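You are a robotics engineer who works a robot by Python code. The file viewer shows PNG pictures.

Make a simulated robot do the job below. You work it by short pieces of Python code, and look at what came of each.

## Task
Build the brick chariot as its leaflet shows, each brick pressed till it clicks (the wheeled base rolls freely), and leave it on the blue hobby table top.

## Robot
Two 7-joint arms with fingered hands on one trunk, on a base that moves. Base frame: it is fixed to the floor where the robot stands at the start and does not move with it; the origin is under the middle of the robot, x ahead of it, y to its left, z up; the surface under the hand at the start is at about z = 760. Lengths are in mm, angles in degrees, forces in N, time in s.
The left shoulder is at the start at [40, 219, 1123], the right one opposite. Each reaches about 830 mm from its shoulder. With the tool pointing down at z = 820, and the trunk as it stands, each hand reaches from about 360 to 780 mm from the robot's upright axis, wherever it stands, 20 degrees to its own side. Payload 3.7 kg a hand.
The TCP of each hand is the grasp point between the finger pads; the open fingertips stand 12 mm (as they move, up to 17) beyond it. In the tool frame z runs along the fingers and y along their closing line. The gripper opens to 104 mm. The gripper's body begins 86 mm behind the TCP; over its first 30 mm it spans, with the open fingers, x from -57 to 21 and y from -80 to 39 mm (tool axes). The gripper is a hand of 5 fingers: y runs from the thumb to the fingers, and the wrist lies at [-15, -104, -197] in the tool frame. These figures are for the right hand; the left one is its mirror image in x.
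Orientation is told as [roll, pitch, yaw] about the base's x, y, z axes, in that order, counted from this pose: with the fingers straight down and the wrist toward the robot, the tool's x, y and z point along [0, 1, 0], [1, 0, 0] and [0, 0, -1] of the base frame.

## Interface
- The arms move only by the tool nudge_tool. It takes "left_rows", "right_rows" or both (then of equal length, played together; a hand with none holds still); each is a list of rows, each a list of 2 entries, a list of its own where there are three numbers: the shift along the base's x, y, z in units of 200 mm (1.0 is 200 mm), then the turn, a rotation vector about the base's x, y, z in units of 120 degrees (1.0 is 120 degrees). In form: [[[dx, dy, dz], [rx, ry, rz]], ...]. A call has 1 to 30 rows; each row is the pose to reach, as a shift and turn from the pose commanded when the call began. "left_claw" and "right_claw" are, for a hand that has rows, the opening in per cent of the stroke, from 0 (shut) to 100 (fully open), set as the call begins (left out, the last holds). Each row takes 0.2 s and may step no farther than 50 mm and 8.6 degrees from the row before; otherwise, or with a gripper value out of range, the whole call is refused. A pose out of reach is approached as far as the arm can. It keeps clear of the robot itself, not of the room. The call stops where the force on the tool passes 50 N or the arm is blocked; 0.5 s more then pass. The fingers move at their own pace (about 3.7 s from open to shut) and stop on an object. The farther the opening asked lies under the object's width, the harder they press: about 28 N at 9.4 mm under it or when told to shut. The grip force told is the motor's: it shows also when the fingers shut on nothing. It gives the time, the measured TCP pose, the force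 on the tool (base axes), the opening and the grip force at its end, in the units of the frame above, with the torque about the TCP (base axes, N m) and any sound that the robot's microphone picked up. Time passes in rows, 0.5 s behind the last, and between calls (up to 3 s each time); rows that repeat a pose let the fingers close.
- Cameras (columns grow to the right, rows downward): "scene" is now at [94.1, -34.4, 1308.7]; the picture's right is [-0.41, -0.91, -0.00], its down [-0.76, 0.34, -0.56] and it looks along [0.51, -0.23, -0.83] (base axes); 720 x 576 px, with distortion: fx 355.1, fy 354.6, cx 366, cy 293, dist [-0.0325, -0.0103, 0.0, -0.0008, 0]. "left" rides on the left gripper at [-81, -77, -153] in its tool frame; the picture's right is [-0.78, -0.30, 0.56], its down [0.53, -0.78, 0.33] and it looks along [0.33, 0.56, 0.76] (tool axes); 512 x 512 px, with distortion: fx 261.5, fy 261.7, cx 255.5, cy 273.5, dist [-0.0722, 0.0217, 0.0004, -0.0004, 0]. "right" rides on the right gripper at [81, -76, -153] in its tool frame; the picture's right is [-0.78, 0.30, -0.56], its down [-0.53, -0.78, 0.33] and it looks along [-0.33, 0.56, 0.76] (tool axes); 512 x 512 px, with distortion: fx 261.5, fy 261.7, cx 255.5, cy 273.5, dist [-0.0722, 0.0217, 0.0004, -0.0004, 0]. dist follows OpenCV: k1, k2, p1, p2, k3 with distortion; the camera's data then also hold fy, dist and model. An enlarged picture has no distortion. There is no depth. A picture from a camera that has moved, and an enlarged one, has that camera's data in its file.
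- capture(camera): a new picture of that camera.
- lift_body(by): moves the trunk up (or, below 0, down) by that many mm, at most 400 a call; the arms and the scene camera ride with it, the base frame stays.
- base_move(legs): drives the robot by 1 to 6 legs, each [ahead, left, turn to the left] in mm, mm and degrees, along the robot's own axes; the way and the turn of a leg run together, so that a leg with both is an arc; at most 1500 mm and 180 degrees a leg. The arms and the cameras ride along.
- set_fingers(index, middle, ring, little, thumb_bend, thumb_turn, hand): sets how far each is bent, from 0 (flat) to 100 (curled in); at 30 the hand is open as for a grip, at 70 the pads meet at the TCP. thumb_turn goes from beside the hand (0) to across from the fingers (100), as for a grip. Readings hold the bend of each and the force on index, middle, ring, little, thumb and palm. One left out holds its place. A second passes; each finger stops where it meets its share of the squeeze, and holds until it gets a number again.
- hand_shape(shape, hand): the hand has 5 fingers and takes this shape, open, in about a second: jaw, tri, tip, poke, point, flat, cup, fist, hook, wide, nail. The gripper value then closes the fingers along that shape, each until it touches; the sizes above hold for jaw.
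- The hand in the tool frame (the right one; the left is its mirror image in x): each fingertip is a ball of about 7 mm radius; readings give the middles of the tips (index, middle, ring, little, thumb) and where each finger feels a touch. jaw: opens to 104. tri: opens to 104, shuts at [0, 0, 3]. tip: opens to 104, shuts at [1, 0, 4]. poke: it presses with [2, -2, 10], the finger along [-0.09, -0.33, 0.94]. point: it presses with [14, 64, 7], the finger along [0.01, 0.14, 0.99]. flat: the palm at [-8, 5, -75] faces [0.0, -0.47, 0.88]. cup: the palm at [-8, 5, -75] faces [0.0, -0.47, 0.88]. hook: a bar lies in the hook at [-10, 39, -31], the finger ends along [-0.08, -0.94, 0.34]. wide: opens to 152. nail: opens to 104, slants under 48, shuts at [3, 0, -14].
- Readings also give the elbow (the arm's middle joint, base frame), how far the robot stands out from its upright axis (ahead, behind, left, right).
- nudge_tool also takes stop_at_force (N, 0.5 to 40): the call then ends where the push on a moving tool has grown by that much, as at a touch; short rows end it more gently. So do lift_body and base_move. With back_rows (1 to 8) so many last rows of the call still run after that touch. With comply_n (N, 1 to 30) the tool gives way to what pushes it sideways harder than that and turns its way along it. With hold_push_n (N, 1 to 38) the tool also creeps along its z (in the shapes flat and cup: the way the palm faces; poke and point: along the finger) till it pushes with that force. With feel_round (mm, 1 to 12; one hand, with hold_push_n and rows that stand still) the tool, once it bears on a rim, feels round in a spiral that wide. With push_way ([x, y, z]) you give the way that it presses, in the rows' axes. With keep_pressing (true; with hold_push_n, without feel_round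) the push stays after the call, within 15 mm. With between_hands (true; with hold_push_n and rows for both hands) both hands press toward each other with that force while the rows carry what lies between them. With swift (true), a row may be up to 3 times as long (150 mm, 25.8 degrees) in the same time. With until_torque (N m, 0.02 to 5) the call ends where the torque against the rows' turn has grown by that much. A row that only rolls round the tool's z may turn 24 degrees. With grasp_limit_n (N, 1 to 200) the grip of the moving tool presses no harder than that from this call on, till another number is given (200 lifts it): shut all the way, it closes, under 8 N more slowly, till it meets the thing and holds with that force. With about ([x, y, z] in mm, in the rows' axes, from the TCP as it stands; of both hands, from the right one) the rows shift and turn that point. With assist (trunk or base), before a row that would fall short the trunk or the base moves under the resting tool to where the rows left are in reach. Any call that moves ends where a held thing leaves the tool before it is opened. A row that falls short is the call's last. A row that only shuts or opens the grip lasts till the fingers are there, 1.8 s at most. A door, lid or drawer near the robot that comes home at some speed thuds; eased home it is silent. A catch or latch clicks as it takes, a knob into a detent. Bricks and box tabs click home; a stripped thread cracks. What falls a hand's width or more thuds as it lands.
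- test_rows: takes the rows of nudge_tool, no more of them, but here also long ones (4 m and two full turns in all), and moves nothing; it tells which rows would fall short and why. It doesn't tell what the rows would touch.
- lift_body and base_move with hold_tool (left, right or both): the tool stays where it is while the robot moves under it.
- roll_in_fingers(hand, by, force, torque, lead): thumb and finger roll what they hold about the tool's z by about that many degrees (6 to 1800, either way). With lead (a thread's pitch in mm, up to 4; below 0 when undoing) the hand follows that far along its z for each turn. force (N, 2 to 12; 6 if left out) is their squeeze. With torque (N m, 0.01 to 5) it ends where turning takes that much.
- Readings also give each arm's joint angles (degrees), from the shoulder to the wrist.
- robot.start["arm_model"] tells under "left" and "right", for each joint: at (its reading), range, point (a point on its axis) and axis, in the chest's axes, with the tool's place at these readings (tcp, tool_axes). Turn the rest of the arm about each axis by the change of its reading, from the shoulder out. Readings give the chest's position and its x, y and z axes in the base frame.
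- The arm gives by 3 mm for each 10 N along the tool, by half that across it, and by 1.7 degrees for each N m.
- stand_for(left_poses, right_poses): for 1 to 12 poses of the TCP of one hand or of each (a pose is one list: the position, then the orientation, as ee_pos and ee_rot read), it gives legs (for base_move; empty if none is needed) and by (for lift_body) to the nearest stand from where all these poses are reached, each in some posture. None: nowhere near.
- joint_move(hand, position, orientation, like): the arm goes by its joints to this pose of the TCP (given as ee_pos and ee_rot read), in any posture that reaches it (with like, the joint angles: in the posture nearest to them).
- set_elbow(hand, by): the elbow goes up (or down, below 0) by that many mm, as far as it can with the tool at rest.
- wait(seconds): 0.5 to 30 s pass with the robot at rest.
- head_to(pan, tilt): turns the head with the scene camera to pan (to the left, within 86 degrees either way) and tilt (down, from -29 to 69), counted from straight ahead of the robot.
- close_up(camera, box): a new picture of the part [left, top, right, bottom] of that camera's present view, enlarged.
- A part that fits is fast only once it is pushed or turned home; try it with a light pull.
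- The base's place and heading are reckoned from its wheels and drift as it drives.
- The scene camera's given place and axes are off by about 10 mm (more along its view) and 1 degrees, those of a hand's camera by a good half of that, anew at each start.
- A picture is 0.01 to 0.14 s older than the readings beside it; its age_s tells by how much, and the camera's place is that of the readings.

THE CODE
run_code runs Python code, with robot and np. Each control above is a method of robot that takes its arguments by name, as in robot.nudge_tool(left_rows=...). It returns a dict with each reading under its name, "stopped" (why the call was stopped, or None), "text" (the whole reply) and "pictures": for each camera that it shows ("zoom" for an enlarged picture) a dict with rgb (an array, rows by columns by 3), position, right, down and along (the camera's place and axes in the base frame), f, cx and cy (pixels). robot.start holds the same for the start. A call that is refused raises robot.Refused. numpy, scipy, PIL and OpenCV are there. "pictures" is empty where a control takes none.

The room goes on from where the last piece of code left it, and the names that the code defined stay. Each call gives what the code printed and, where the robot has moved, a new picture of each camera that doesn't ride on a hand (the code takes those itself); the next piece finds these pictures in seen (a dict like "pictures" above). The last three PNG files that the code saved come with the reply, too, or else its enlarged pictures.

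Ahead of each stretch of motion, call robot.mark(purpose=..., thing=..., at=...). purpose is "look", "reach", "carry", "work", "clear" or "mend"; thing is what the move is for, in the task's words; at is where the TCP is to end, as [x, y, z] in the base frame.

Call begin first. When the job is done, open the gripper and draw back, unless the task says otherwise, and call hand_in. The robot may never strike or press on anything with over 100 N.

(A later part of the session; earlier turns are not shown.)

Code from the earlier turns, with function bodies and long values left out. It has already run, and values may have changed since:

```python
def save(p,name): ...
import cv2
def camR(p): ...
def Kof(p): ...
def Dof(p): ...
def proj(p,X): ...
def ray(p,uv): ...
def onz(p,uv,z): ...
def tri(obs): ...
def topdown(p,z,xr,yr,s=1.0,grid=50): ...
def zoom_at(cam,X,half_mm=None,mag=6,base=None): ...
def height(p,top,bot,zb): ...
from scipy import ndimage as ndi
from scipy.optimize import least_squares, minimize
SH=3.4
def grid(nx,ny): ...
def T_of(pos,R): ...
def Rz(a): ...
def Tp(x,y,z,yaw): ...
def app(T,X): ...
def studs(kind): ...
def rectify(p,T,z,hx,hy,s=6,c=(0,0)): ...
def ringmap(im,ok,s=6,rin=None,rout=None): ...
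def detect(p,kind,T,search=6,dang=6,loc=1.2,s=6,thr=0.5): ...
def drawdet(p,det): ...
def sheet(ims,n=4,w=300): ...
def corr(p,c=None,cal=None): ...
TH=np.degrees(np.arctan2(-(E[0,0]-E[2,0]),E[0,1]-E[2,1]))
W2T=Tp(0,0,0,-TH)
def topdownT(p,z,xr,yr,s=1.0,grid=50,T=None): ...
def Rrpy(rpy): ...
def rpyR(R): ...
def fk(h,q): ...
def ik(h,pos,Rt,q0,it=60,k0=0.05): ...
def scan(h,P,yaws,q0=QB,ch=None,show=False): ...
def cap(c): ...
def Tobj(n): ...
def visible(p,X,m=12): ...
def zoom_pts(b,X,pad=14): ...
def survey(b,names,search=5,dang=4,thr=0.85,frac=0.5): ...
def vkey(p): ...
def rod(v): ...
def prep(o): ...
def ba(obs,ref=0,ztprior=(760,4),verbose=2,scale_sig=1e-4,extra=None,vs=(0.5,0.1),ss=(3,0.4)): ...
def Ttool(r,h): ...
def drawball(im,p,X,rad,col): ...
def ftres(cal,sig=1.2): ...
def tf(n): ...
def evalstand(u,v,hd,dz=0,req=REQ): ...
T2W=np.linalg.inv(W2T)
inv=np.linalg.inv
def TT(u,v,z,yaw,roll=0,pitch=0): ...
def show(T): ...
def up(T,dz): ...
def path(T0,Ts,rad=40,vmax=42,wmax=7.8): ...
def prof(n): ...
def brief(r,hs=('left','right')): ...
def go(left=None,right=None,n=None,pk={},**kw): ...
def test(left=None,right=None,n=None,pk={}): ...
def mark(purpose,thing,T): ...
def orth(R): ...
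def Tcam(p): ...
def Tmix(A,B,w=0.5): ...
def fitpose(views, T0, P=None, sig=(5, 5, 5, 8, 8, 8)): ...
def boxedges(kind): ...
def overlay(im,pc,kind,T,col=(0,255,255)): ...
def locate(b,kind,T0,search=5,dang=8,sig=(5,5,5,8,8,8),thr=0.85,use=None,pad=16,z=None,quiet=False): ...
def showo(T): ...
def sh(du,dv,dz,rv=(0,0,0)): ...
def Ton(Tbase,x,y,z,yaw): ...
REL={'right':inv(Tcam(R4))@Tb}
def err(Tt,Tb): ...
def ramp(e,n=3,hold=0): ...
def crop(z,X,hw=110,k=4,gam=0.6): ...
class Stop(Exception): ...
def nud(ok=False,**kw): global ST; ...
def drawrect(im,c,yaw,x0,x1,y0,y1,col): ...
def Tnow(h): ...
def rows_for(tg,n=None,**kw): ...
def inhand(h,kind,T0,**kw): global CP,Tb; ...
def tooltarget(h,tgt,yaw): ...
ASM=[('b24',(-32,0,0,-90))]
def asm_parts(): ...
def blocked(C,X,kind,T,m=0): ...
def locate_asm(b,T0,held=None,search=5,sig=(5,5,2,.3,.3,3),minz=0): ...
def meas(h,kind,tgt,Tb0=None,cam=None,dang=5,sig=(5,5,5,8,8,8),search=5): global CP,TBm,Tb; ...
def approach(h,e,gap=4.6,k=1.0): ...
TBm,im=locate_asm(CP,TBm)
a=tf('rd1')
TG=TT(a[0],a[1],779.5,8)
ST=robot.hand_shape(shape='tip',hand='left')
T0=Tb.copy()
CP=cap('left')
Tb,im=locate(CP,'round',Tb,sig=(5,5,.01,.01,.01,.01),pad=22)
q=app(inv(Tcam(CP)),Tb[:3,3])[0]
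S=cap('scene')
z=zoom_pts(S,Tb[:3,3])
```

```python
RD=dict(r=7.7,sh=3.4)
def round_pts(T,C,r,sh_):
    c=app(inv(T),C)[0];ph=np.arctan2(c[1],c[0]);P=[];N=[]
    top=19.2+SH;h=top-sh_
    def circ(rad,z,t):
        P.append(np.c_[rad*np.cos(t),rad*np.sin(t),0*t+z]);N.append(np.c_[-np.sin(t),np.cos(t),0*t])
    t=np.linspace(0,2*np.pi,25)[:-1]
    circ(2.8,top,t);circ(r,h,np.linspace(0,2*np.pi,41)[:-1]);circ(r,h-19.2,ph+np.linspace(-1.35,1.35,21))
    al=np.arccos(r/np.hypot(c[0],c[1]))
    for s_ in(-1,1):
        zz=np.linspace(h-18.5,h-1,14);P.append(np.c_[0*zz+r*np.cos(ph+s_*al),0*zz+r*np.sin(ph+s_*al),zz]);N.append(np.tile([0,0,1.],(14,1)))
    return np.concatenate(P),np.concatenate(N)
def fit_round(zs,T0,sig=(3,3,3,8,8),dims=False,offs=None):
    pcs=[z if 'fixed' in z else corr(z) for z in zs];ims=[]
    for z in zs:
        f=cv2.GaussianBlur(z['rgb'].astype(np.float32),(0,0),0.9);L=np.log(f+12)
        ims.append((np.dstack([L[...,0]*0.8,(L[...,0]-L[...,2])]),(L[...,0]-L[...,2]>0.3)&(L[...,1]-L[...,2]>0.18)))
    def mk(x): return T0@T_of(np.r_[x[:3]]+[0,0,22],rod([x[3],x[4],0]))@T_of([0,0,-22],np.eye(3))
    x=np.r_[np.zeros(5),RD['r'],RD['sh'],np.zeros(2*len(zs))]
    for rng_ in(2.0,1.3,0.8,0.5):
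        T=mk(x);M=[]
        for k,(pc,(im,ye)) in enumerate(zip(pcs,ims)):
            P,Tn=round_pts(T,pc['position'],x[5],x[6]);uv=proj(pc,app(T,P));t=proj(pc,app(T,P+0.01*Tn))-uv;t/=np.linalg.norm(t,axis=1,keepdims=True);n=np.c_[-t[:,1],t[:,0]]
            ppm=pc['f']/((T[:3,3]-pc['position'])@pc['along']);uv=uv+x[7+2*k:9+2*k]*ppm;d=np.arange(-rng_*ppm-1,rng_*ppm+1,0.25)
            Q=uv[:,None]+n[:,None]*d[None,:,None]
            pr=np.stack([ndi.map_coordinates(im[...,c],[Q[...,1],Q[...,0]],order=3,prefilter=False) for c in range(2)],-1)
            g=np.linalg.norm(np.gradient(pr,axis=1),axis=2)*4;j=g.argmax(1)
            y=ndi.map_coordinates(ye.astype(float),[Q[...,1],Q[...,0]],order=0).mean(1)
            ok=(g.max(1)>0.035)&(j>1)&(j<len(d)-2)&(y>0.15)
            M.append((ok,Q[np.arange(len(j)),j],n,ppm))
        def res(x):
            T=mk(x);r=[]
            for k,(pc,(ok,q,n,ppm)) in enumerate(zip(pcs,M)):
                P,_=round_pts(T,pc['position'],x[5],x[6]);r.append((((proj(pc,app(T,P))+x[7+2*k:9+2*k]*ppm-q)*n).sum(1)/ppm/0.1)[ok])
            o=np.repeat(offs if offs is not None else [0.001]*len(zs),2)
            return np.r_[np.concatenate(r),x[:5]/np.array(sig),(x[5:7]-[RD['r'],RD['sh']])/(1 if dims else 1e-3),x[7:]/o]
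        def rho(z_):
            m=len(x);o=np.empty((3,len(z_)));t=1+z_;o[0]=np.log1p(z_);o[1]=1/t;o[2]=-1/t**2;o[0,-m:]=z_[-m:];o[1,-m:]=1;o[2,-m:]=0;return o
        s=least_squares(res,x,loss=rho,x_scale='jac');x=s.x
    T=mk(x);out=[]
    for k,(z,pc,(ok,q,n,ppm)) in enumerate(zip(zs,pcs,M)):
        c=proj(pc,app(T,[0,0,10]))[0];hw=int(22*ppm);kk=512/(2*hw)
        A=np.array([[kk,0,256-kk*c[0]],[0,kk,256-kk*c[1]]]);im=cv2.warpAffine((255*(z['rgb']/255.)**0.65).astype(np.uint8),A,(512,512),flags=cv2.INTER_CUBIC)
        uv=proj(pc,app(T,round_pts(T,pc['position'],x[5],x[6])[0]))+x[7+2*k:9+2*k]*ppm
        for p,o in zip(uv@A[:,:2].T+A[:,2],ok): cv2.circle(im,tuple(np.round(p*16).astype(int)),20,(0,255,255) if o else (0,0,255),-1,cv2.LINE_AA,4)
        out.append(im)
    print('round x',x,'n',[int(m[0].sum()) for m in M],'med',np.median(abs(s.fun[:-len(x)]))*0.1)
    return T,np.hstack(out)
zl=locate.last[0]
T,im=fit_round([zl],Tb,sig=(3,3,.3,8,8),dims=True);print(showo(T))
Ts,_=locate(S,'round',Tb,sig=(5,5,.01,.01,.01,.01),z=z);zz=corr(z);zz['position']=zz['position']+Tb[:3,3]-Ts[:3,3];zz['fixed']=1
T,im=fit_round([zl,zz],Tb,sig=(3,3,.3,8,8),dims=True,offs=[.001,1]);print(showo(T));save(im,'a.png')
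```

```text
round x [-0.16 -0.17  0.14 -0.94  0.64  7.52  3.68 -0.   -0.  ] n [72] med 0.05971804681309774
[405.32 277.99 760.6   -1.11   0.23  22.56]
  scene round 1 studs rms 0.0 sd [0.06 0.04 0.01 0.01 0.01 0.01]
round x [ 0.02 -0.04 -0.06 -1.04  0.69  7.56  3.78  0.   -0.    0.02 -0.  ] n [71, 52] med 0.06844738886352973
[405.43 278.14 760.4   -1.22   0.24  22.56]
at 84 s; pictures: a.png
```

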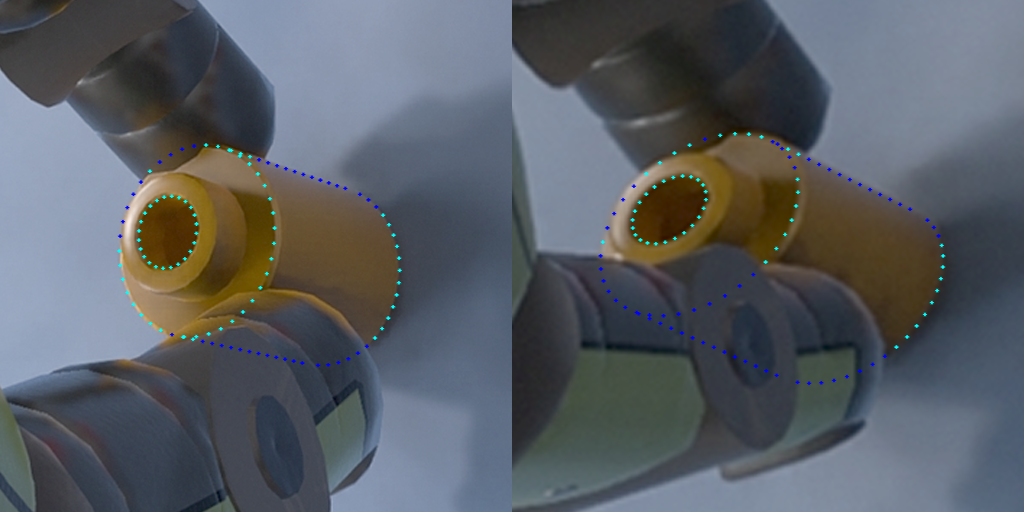

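```python
RD.update(r=7.55,sh=3.8)
T=Tmix(T,Tb,0.4);REL['left']=inv(Tcam(CP))@T
S=cap('scene');TBm,im=locate_asm(S,TBm,sig=(5,5,1,.3,.3,3));print(showo(TBm))
def round_target(h,x,y,yaw):
    return tooltarget(h,(x,y,0,0,np.arange(0,360,0.5)),yaw)
tgt,Tt=round_target('left',56,24,showo(TBm)[5]-90+4.5);print(tgt,show(Tt))
def meas_round(h,tgt,second='scene',sig=(2,2,.5,5,5)):
    global Tb,TBm,CP
    CP=cap(h);Tc=Tcam(CP);T0=Tc@REL[h]
    TBm,im2=locate_asm(CP,TBm,('round',T0))
    zs=[zoom_pts(CP,app(T0,[0,0,10]),pad=20)]
    if second:
        b=cap(second);T2,_=locate_asm(b,TBm,('round',T0),sig=(5,5,2,.3,.3,3));D=TBm@inv(T2)
        z=corr(zoom_pts(b,app(inv(D)@T0,[0,0,10]),pad=20));z['position']=app(D,z['position'])[0]
        for k in('right','down','along'): z[k]=D[:3,:3]@z[k]
        z['fixed']=1;zs.append(z)
    Tb,im=fit_round(zs,T0,sig=sig,offs=[.001,.15][:len(zs)])
    e=err(Ton(TBm,*tgt),Tb);e[5]=0
    print('ERR',e,'base',showo(TBm),'in hand',app(inv(Tc),Tb[:3,3]),'tool',show(Tc));save(np.hstack([im,im2]),'a.png');return e
mark('carry','first round yellow brick',Tt)
T0=Tnow('left')
go(left=[up(T0,65),up(Tt,45),up(Tt,14)],pk=dict(vmax=36,rad=30))
e=meas_round('left',tgt)
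```

```text
scene asm 32 of 32 rms 0.04 sd [0.03 0.12 0.13 0.04 0.03 0.03]
[545.27 -45.4  761.07  -0.09  -0.04 100.25]
(56, 24, 0, np.float64(289.5)) [514.38   6.29 811.56   0.83  -0.55  14.75]
left pose [515.58   6.19 825.     0.5   -0.6   15.06] F [0.3, 0.6, -0.4] M [-0.01, 0.02, 0.02] w 9.8 g 16.3 ff [15.7, 0.0, 0.0, 0.0, 15.6, 0.1]
   tips [[-0.9, 9.3, 3.9], [8.7, -2.5, -59.6], [24.8, -4.7, -65.8], [37.1, -5.2, -71.3], [-0.6, -13.7, 2.4]] q [84.0, 12.8, -100.6, 94.5, -134.3, 85.8, -77.5]
  >> left_touch: [[-1.5, 6.2, 3.3], -, -, -, [-0.4, -9.5, 3.0]]
  >> left joints allow a turn about the tool's z of: [70.0, -100.0]
t 86.9 stopped None
  left asm 28 of 28 rms 0.046 sd [0.01 0.03 0.05 0.05 0.04 0.02]
  scene asm 24 of 30 rms 0.063 sd [0.05 0.2  0.23 0.05 0.04 0.04]
round x [ 0.79 -0.17 -0.66  0.04  0.3   7.55  3.8   0.    0.   -0.42 -0.04] n [81, 30] med 0.07601839161890735
ERR [ -1.25  -2.5  -15.44   0.29  -0.22   0.  ] base [545.19 -48.86 757.79  -0.07  -0.1  100.26] in hand [[-0.43 -2.29 19.43]] tool [514.78   5.17 824.38   0.65  -0.63  15.09]
at 87 s; pictures: scene, a.png
```

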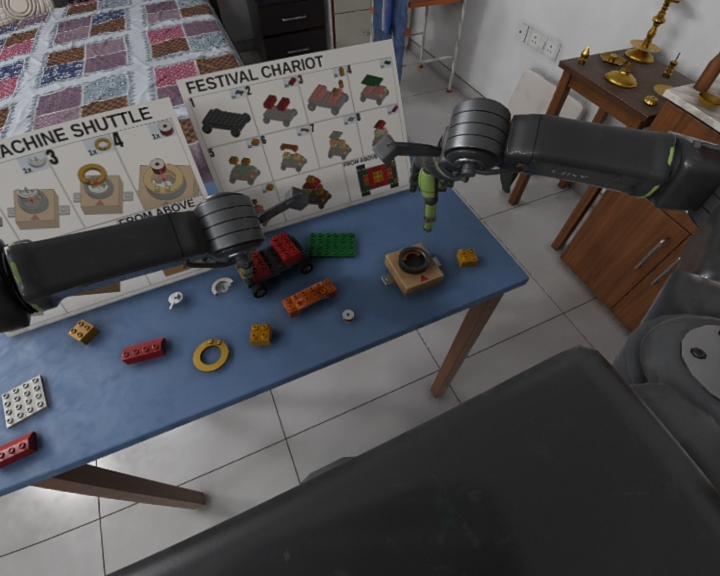

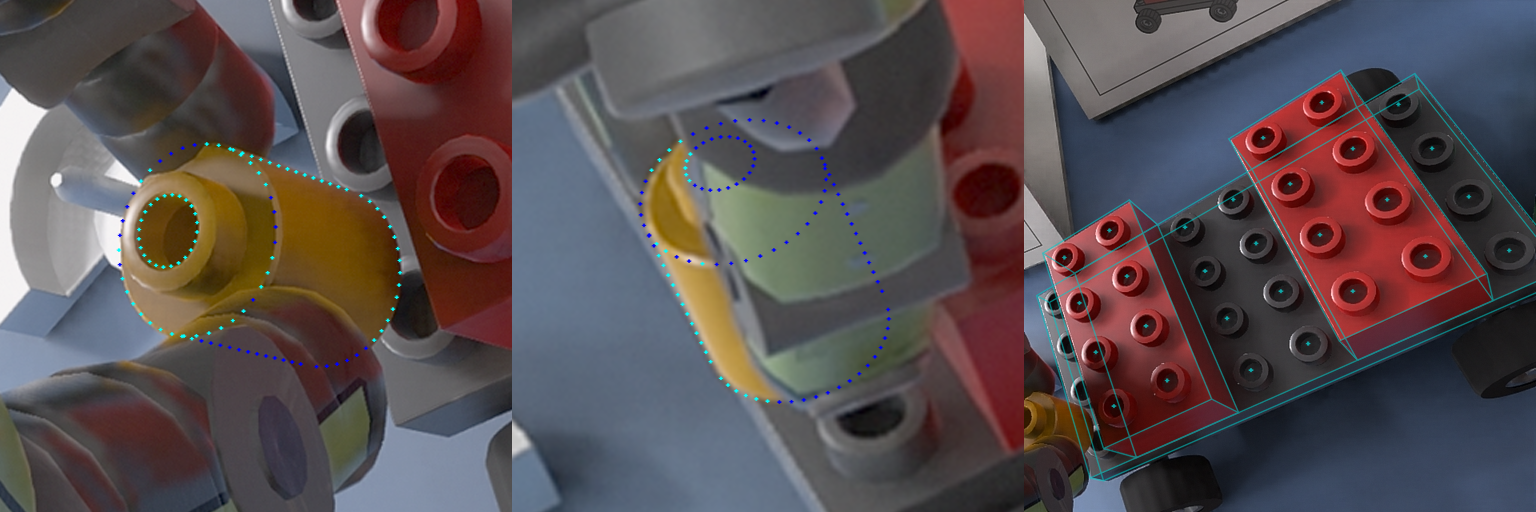

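```python
e=meas_round('left',tgt,sig=(3,3,2,5,5));REL['left']=inv(Tcam(CP))@Tb
e[3:]=0
approach('left',e,gap=5.5)
e=meas_round('left',tgt,sig=(3,3,1,5,5))
```

```text
left asm 28 of 28 rms 0.05 sd [0.01 0.03 0.06 0.05 0.04 0.02]
  scene asm 24 of 30 rms 0.062 sd [0.05 0.2  0.23 0.05 0.04 0.04]
round x [ 0.97 -0.05 -0.95 -0.11  0.43  7.55  3.8   0.    0.   -0.34 -0.1 ] n [82, 29] med 0.08252129730963065
ERR [ -1.31  -2.59 -15.13   0.51  -0.26   0.  ] base [545.22 -48.81 757.79  -0.04  -0.1  100.27] in hand [[-0.34 -2.19 19.73]] tool [514.78   5.17 824.38   0.65  -0.63  15.09]
left pose [512.97   4.67 816.1    0.5   -0.7   15.06] F [0.1, -1.0, -0.3] M [0.02, 0.01, -0.01] w 9.8 g 15.7 ff [15.7, 0.1, 0.0, 0.0, 15.6, 0.0]
   tips [[-0.9, 9.3, 3.9], [8.7, -2.5, -59.6], [24.8, -4.7, -65.8], [37.1, -5.2, -71.3], [-0.6, -13.7, 2.4]] q [83.1, 12.2, -101.3, 93.9, -135.3, 85.2, -76.8]
  >> left_touch: [[-0.9, 6.0, 3.6], -, -, -, [0.5, -8.8, 3.0]]
  >> left joints allow a turn about the tool's z of: [70.0, -100.0]
t 88.2 stopped None
  left asm 28 of 28 rms 0.039 sd [0.01 0.03 0.05 0.05 0.04 0.02]
  scene asm 21 of 30 rms 0.071 sd [0.07 0.25 0.28 0.06 0.05 0.04]
round x [ 0.26  0.02 -0.23 -0.53 -0.52  7.55  3.8  -0.   -0.   -0.01  0.16] n [66, 28] med 0.07882879645068357
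ERR [-0.54 -0.3  -4.25  0.75  0.57  0.  ] base [545.72 -47.56 759.15  -0.04  -0.07 100.23] in hand [[-0.4  -1.7  19.96]] tool [514.05   4.09 815.11   0.59  -0.71  15.  ]
at 88 s; pictures: scene, a.png
```

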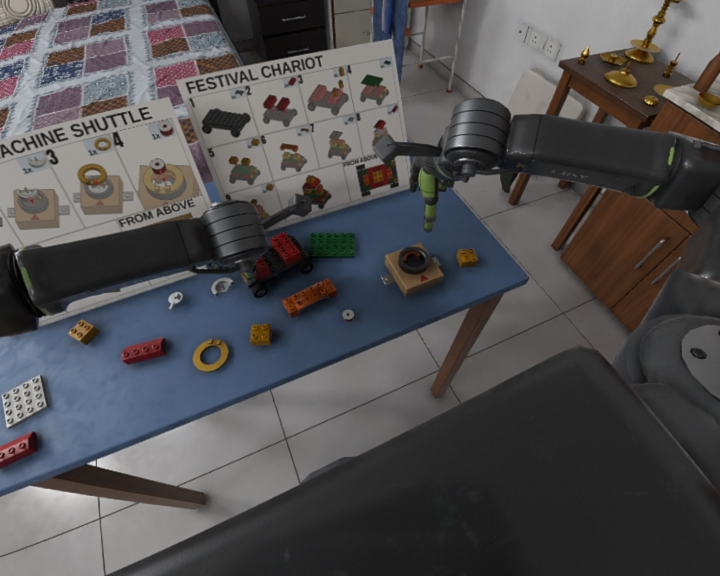

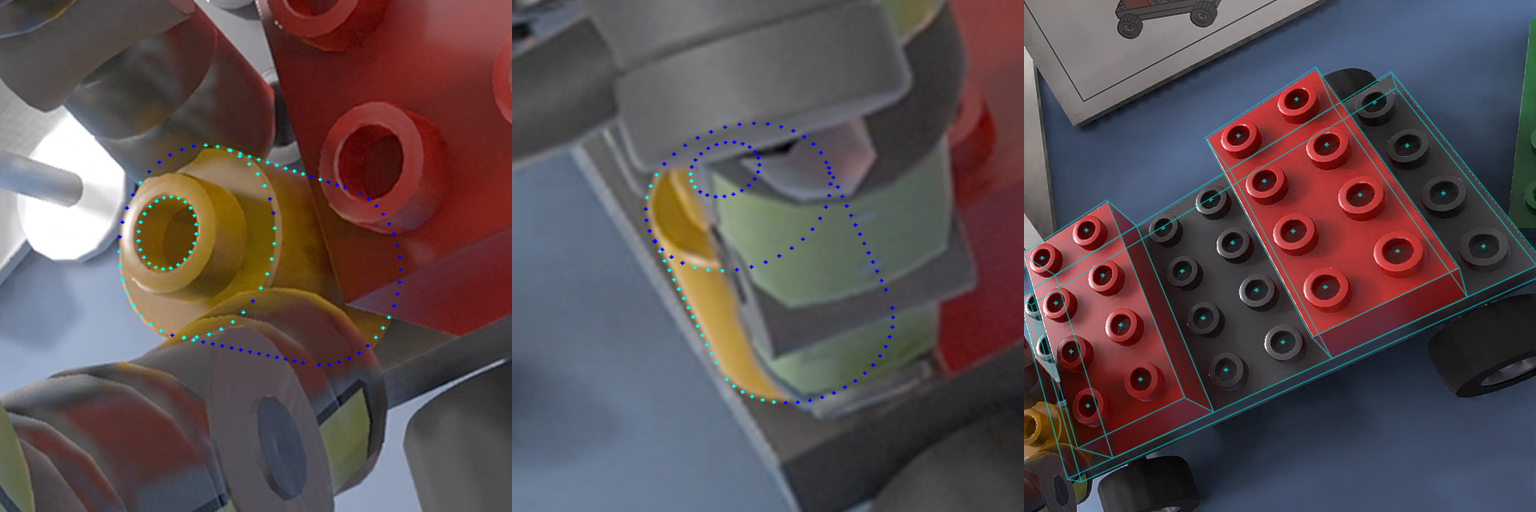

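```python
mark('work','first round yellow brick',Tt)
nud(left_rows=[sh(-0.5,-0.2,-0.5)]*7,hold_push_n=8,push_way=[0,0,-1])
e=meas_round('left',tgt,sig=(3,3,2,5,5))
```

```text
left pose [514.33   3.72 808.7    0.3   -0.8   14.96] F [-0.3, -0.9, 6.9] M [-0.03, 0.02, 0.02] w 10.0 g 15.9 ff [16.0, 0.1, 0.0, 0.1, 15.9, 0.1]
   tips [[-0.9, 9.3, 3.9], [8.7, -2.5, -59.6], [24.8, -4.7, -65.8], [37.1, -5.2, -71.3], [-0.6, -13.7, 2.4]] q [82.4, 12.2, -101.8, 93.5, -136.1, 84.6, -76.5]
  >> left_mean force: [0.07, 0.25, 5.06]
  >> left_touch: [[-1.0, 5.9, 3.9], -, -, -, [0.0, -9.2, 2.4]]
  >> right_mean force: [-0.33, -0.07, -0.16]
  >> left joints allow a turn about the tool's z of: [70.0, -100.0]
  >> heard: click
t 89.8 stopped None
  left asm 28 of 28 rms 0.038 sd [0.01 0.03 0.05 0.05 0.04 0.02]
  scene asm 18 of 30 rms 0.038 sd [0.05 0.25 0.29 0.06 0.05 0.04]
round x [ 0.11  0.28  0.87 -2.55  1.92  7.55  3.8   0.    0.   -0.21 -0.08] n [65, 23] med 0.07094768289241375
ERR [ 0.35 -0.02  0.3   0.29 -0.98  0.  ] base [546.41 -50.69 762.59  -3.66  -0.61 100.11] in hand [[-1.16 -2.59 18.8 ]] tool [514.34   3.7  809.26   0.37  -0.76  14.95]
at 90 s; pictures: scene, a.png
```

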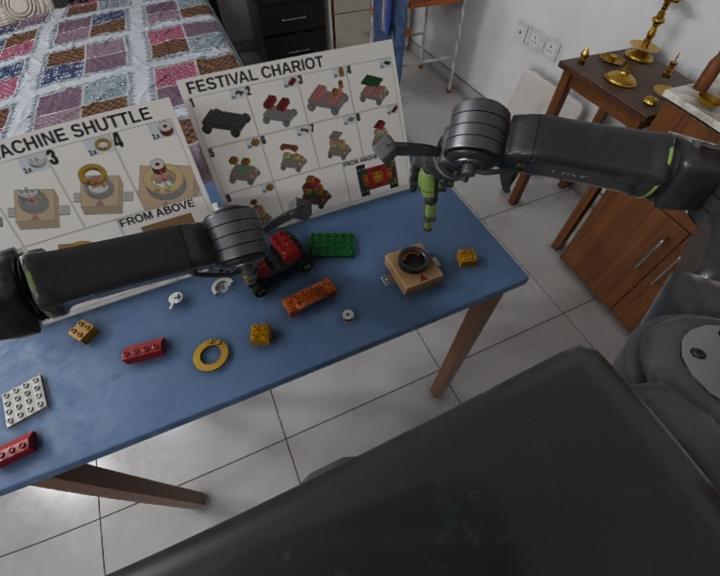

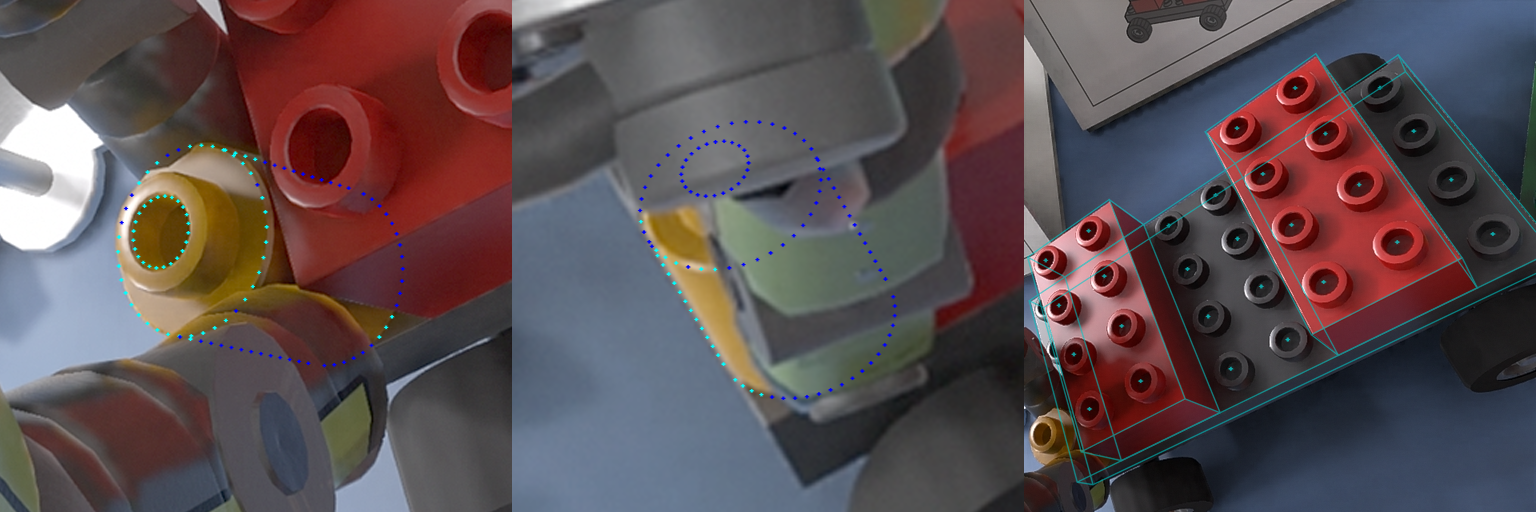

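```python
mark('clear','first round yellow brick',up(Tt,50))
nud(left_rows=ramp([-0.3,0,5.3],4))
e=meas_round('left',tgt,sig=(3,3,2,5,5))
```

```text
left pose [512.78   3.3  811.4    0.6   -0.7   15.06] F [-0.2, 0.0, 0.5] M [0.01, -0.02, -0.01] w 9.9 g 16.1 ff [15.2, 0.1, 0.0, 0.0, 14.9, 0.0]
   tips [[-0.9, 9.3, 3.9], [8.7, -2.5, -59.6], [24.8, -4.7, -65.8], [37.1, -5.2, -71.3], [-0.6, -13.7, 2.4]] q [82.7, 12.2, -101.7, 93.8, -135.7, 85.0, -76.5]
  >> left_touch: [[-1.0, 6.2, 3.7], -, -, -, [-0.4, -8.9, 1.7]]
  >> left joints allow a turn about the tool's z of: [70.0, -100.0]
t 90.8 stopped None
  left asm 28 of 28 rms 0.039 sd [0.01 0.03 0.04 0.05 0.04 0.02]
  scene asm 18 of 30 rms 0.043 sd [0.07 0.26 0.3  0.06 0.06 0.04]
round x [-0.2  -0.22  0.27  0.59  0.52  7.55  3.8   0.    0.   -0.29 -0.1 ] n [64, 24] med 0.08276979644790726
ERR [ 0.33  0.04  0.16  0.25 -0.88  0.  ] base [545.42 -47.73 759.39  -0.1   -0.02 100.45] in hand [[-0.43 -2.56 19.45]] tool [513.57   3.77 810.4    0.58  -0.65  15.01]
at 91 s; pictures: scene, a.png
```

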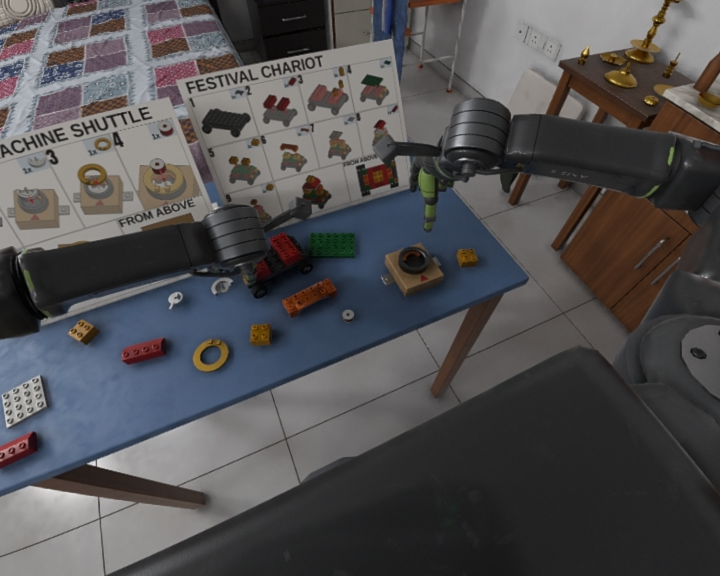

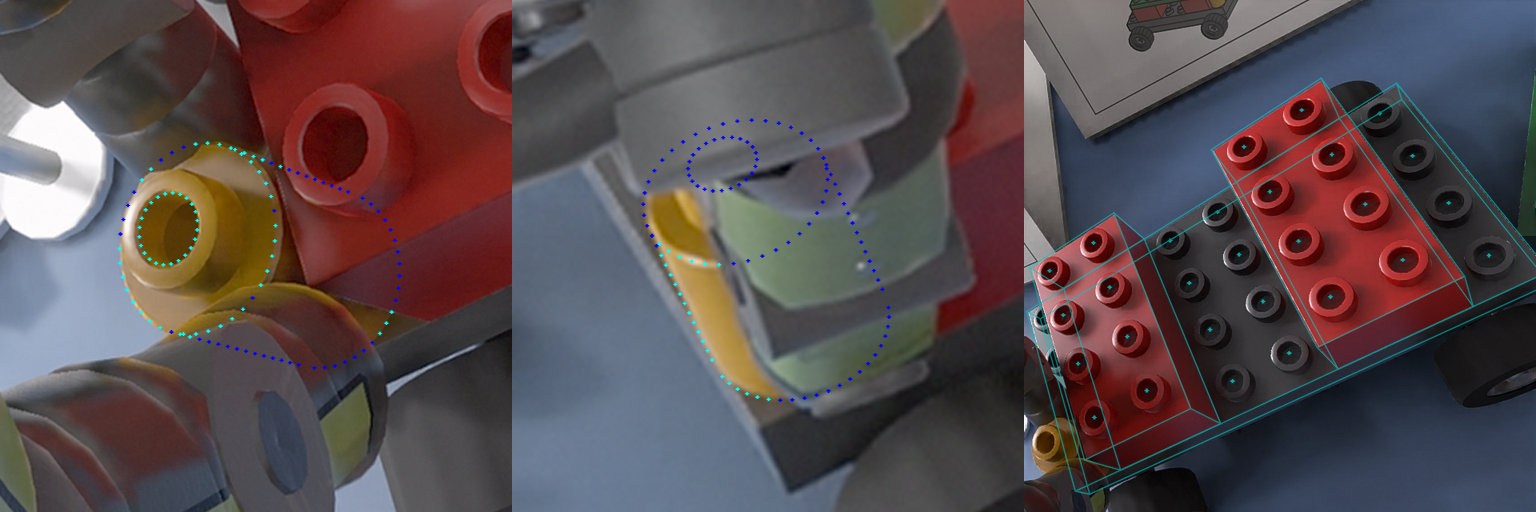

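```python
ASM.append(('round',tgt))
TRAV=TT(440,230,875,-8)
mark('clear','first round yellow brick',TRAV)
nud(left_rows=[sh(-0.5,0.3,0.5)]*2,left_claw=28)
T0=Tnow('left');A=T0.copy();A[:3,3]+=T2W[:3,:3]@[-2,8,55]
go(left=[A,TRAV],pk=dict(rad=25,vmax=36))
S=cap('scene');TBm,im=locate_asm(S,TBm,sig=(5,5,1,.3,.3,3));print(showo(TBm));save(im,'a.png')
def robpose(r=None):
    r=r or ST;c=app(W2T,r['chest position'])[0];ax=np.array(r['chest axes'][0]);return np.array([c[0],c[1],np.degrees(np.arctan2(ax[1],ax[0]))-TH])
def arcM(t):
    t=np.radians(t)
    return np.eye(2) if abs(t)<1e-6 else np.array([[np.sin(t),-(1-np.cos(t))],[1-np.cos(t),np.sin(t)]])/t
def arc_to(a,b):
    d=Rz(-a[2])[:2,:2]@(np.array(b[:2])-a[:2]);return [*map(float,np.linalg.solve(arcM(b[2]-a[2]),d).round(1)),float(round(b[2]-a[2],2))]
def simleg(a,leg,n=6):
    for f in np.linspace(0,1,n+1)[1:]:
        p=np.r_[a[:2]+Rz(a[2])[:2,:2]@arcM(leg[2]*f)@(np.array(leg[:2])*f),a[2]+leg[2]*f]
        q=lambda x:(p[:2]+Rz(p[2])[:2,:2]@x).round()
        print(p.round(),'L',q([440,230]),'Lcam',q([350,140]),'R',q([540,-340]),'Rcam',q([430,-200]),'leg dist',np.hypot(*(p[:2]-[350,425])).round())
    return p
p=robpose();print(p,ST['robot x, y, heading'],ST['stands out'])
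p=simleg(p,[0,600,0],2);p=simleg(p,[100,230,-20],3);l=arc_to(p,[700,775,-90]);print(l);simleg(p,l)
```

```text
left pose [512.36   4.31 811.6    0.6   -0.7   15.06] F [0.5, 0.1, 0.1] M [-0.01, -0.01, -0.03] w 31.3 g 0.1 ff [0.1, 0.0, 0.0, 0.1, 0.0, 0.0]
   tips [[0.9, 21.9, 4.7], [8.8, -4.1, -48.6], [24.9, -5.7, -56.8], [36.9, -8.8, -62.3], [-0.2, -22.8, 2.9]] q [82.7, 12.2, -101.7, 93.9, -135.7, 85.0, -76.5]
  >> left joints allow a turn about the tool's z of: [70.0, -100.0]
t 92.4 stopped None
left pose [440.54 231.11 876.1    0.3    0.2   -7.94] F [0.2, -0.7, -0.1] M [0.05, 0.01, -0.01] w 31.3 g 0.1 ff [0.0, 0.0, 0.0, 0.1, 0.0, 0.1]
   tips [[0.9, 21.9, 4.7], [9.3, -4.3, -47.6], [25.6, -6.8, -55.4], [36.9, -8.8, -62.3], [-0.2, -22.8, 2.9]] q [92.3, 66.0, -102.6, 127.6, -129.0, 61.9, -115.6]
  >> left joints allow a turn about the tool's z of: [30.0, -310.0]
t 95.2 stopped None
  scene asm 31 of 31 rms 0.042 sd [0.03 0.13 0.14 0.04 0.03 0.03]
[545.06 -47.23 761.    -0.08  -0.02 100.65]
[ 1.74 -0.79  0.61] [3.4, -1.1, -21.7] [534.0, 370.0, 568.0, 583.0]
[ -1. 299.   1.] L [436. 534.] Lcam [347. 443.] R [542. -35.] Rcam [431. 104.] leg dist 373.0
[ -5. 599.   1.] L [433. 834.] Lcam [344. 743.] R [539. 265.] Rcam [427. 404.] leg dist 395.0
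[ 32. 674.  -6.] L [494. 856.] Lcam [395. 776.] R [533. 279.] Rcam [439. 430.] leg dist 404.0
[ 78. 744. -13.] L [558. 872.] Lcam [450. 804.] R [530. 294.] Rcam [453. 454.] leg dist 420.0
[131. 809. -19.] L [622. 880.] Lcam [508. 825.] R [527. 309.] Rcam [470. 477.] leg dist 442.0
[380.0, 474.4, -70.61]
[222. 853. -31.] L [717. 822.] Lcam [594. 792.] R [508. 283.] Rcam [486. 459.] leg dist 447.0
[320. 878. -43.] L [799. 747.] Lcam [671. 742.] R [484. 261.] Rcam [498. 439.] leg dist 454.0
[421. 882. -55.] L [863. 656.] Lcam [737. 678.] R [455. 245.] Rcam [506. 416.] leg dist 463.0
[521. 866. -66.] L [907. 554.] Lcam [789. 601.] R [425. 235.] Rcam [509. 392.] leg dist 473.0
[615. 830. -78.] L [930. 446.] Lcam [823. 516.] R [392. 232.] Rcam [507. 368.] leg dist 484.0
[700. 775. -90.] L [930. 335.] Lcam [840. 425.] R [360. 235.] Rcam [500. 345.] leg dist 495.0
at 95 s; pictures: scene, a.png
```

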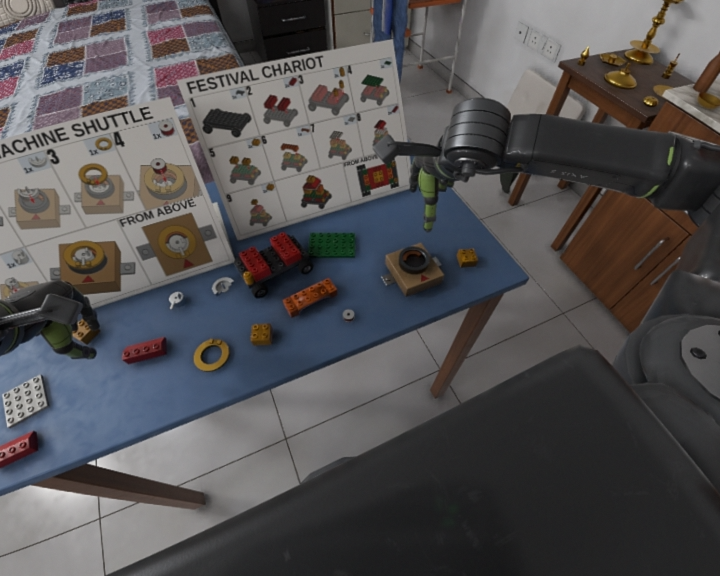

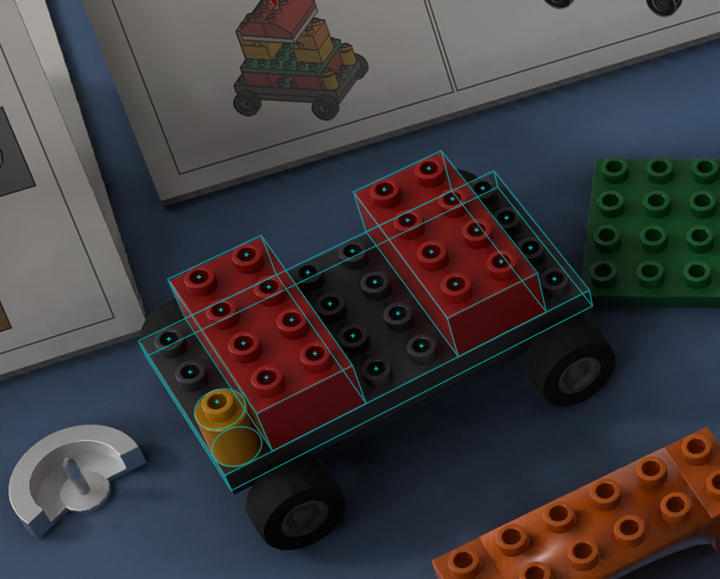

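```python
mark('look','floor on the way to the second round yellow brick',TRAV)
ST=robot.head_to(pan=86,tilt=52);print(ST['head pan, tilt'])
S=cap('scene');save(topdownT(corr(S),0,(-800,1300),(-100,1900),0.42,200),'a.png')
```

```text
[85.9, 52.0]
at 97 s; pictures: scene, a.png
```

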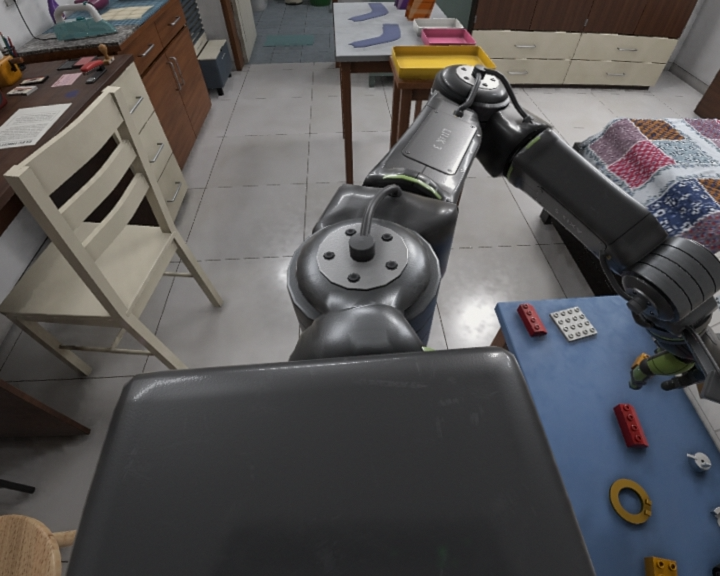

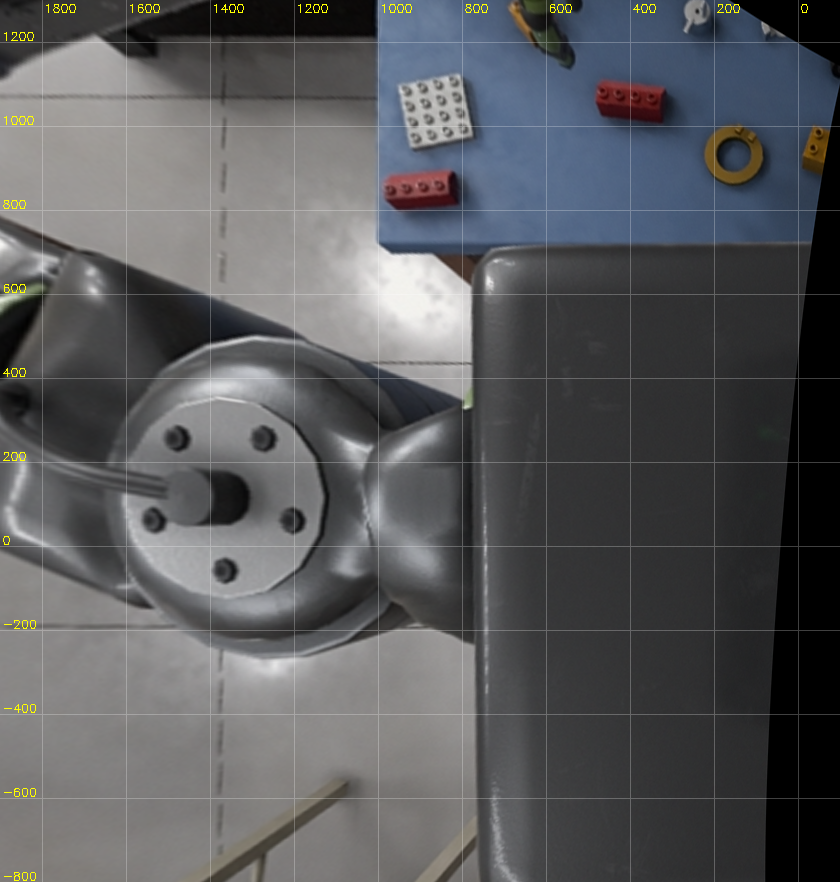

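```python
Sc=corr(S)
print(app(W2T,onz(Sc,(220,305),0)),[app(W2T,onz(Sc,(115,90),z))[0].round() for z in(800,850,900,950)])
robot.mark(purpose='reach',thing='second round yellow brick',at=[float(x) for x in TT(830,97,779,0)[:3,3].round(1)])
ST=robot.head_to(pan=-4,tilt=52)
top=[app(W2T,onz(Sc,(115,90),z))[0] for z in np.arange(700,1100,5)];top=min(top,key=lambda p:abs(p[1]-1070));print(top)
assert top[0]<-440
ST=robot.base_move(legs=[[0,600,0],[100,230,-20]]);brief(ST,[]);print(robpose(),ST['robot x, y, heading'])
```

```text
[[-563.4  1082.01    0.  ]] [array([-767., 1472.,  800.]), array([-691., 1338.,  850.]), array([-615., 1204.,  900.]), array([-539., 1070.,  950.])]
[-539.38 1070.28  950.  ]
t 104.9 stopped None
[133.36 815.91 -19.85] [432.7, 705.3, -42.4]
at 105 s; pictures: scene
```

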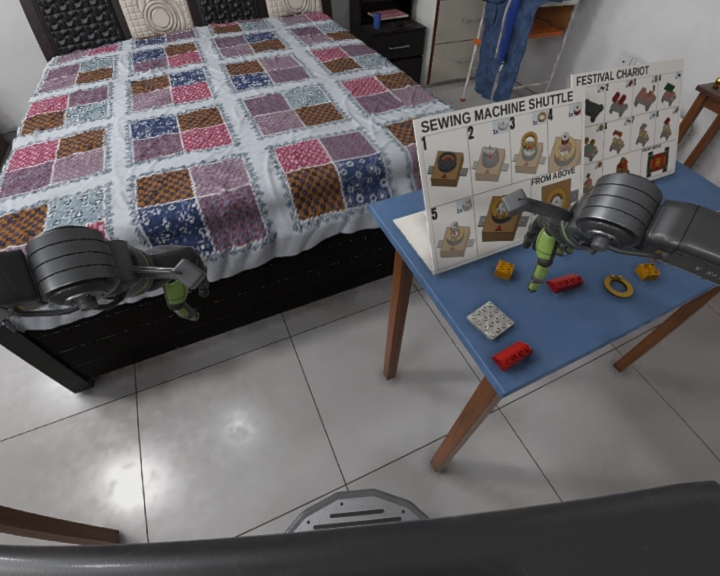

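```python
S=cap('scene');Sc=corr(S)
T,im=locate(S,'white',Tobj('white'),search=7.5,dang=3,sig=(9,9,1,.3,.3,3));print(showo(T),tf('white'));save(im,'a.png')
print('corners',app(W2T,onz(Sc,[(501,393),(369,205),(434,274),(393,220)],760.5)))
print('floor',app(W2T,onz(Sc,[(437,468),(389,377),(85,390),(115,541),(250,325)],0)))
```

```text
scene white 16 studs rms 0.016 sd [0.26 0.1  0.35 0.08 0.08 0.04]
[450.97 404.41 760.48  -0.09  -0.03 100.96] [453.94 401.64 101.2 ]
corners [[326.03 475.27 760.5 ]
 [862.72 465.87 760.5 ]
 [598.29 438.84 760.5 ]
 [787.25 437.56 760.5 ]]
floor [[ 351.59  435.2     0.  ]
 [ 722.78  431.32    0.  ]
 [1168.19 1554.1     0.  ]
 [ 578.29 1467.73    0.  ]
 [1198.73  877.18    0.  ]]
at 105 s; pictures: a.png
```

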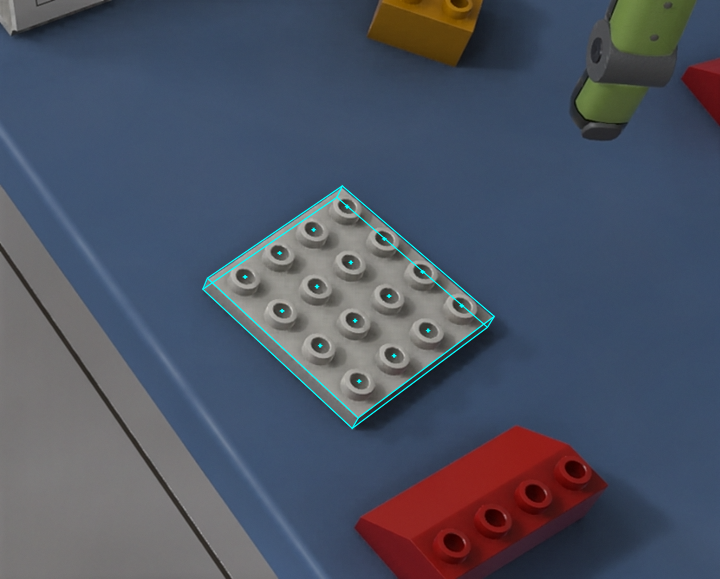

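```python
p=robpose()
for z in(50,150,250): print(z,(Rz(-p[2])[:2,:2]@(app(W2T,onz(Sc,(355,490),z))[0,:2]-p[:2])).round())
l=arc_to(p,[700,795,-90]);print(l)
ST=robot.base_move(legs=[l]);brief(ST);print(robpose())
S=cap('scene');CP=cap('left');save(CP,'a.png')
```

```text
50 [284.   2.]
150 [269.   1.]
250 [253.   1.]
[365.1, 481.2, -70.15]
left pose [920.05 345.77 874.3   -0.1    0.2  -98.24] F [-0.6, -0.7, -0.4] M [0.03, 0.01, -0.01] w 31.3 g 0.0 ff [0.0, 0.0, 0.0, 0.0, 0.0, 0.0]
   tips [[0.9, 21.9, 4.7], [9.3, -4.3, -47.6], [25.6, -6.8, -55.4], [36.9, -8.8, -62.3], [-0.2, -22.8, 2.9]] q [92.2, 66.0, -102.5, 127.4, -128.8, 61.2, -116.0]
right pose [ 370.03  317.69  889.1     0.3     0.1  -109.84] F [0.4, -1.1, 0.3] M [0.01, -0.04, 0.01] w 83.8 g 0.0 ff [0.1, 0.1, 0.1, 0.0, 0.0, 0.0]
   tips [[9.4, 49.2, 3.7], [-9.3, 48.1, 4.5], [-24.9, -7.2, -56.0], [-37.2, -8.0, -61.5], [0.2, -48.5, 2.4]] q [75.3, 71.5, -79.4, 121.7, -131.1, 77.6, -105.7]
  >> cut short: leg 1
t 108.8 stopped None
[690.59 784.94 -89.55]
at 109 s; pictures: scene, a.png
```

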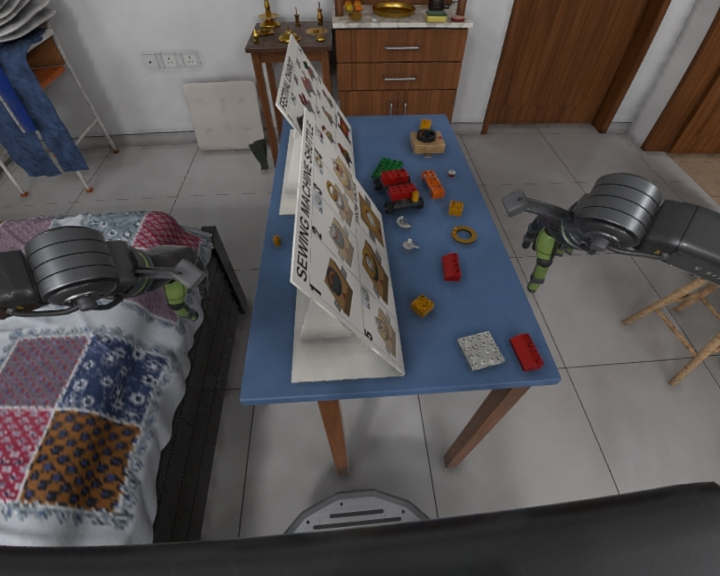

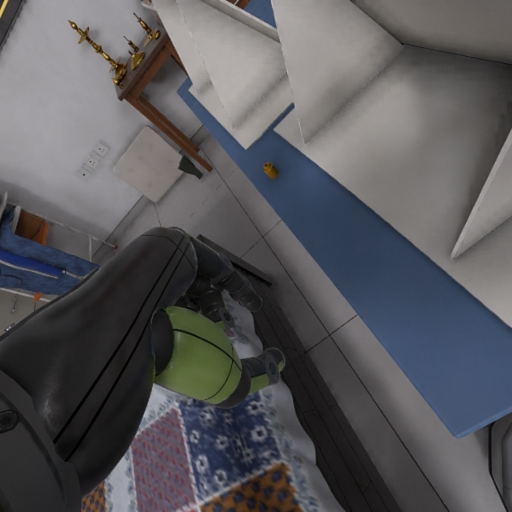

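```python
Sc=corr(S);Lc=corr(CP)
T0=T2W@Tp(830,97,760.4,0)
Ta,im1=locate(S,'round',T0,sig=(9,9,.01,.01,.01,.01),search=12,pad=25);za,da=locate.last
Tb,im2=locate(CP,'round',T0,sig=(9,9,.01,.01,.01,.01),search=12,pad=25);zb,db=locate.last
print(showo(Ta),showo(Tb));X,e=tri([(corr(za),da[0][1]),(corr(zb),db[0][1])]);print(app(W2T,X),e)
print('top',app(W2T,onz(Sc,[(290,281),(305,108)],1021)))
print('strut feet',app(W2T,onz(Lc,[(452,257),(304,144)],764)),app(W2T,onz(Sc,(301,336),764)))
save(np.hstack([im1[:512],im2]),'a.png')
save(robot.close_up(camera='scene',box=[220,190,440,400])['pictures']['zoom'],'b.png')
a=showo(Tb);TG=TT(a[0],a[1],779.5,-112)
way=[TT(880,150,850,-110),TT(a[0]+4,a[1]+3,812,-112),up(TG,22)]
test(left=way+[TG])
```

```text
scene round 1 studs rms 0.0 sd [0.05 0.07 0.01 0.01 0.01 0.01]
  left round 1 studs rms 0.0 sd [0.05 0.08 0.01 0.01 0.01 0.01]
[833.21 101.28 760.4    0.     0.    -0.  ] [833.93 105.42 760.4    0.     0.    -0.  ]
[[833.92  97.43 778.17]] [np.float64(1.0428222939508558), np.float64(1.042822293950917)]
top [[ 747.04  436.94 1021.  ]
 [ 741.93   16.66 1021.  ]]
strut feet [[774.76 357.51 764.  ]
 [774.4  108.56 764.  ]] [[772.71 350.69 764.  ]]
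10 rows
every row is in reach
left fingertips at the last pose, as now bent (base frame): [[794.0, -238.0, 776.0], [819.0, -226.0, 827.0], [833.0, -235.0, 835.0], [841.0, -242.0, 842.0], [826.0, -206.0, 777.0]]
at 109 s; pictures: scene, a.png, b.png
```

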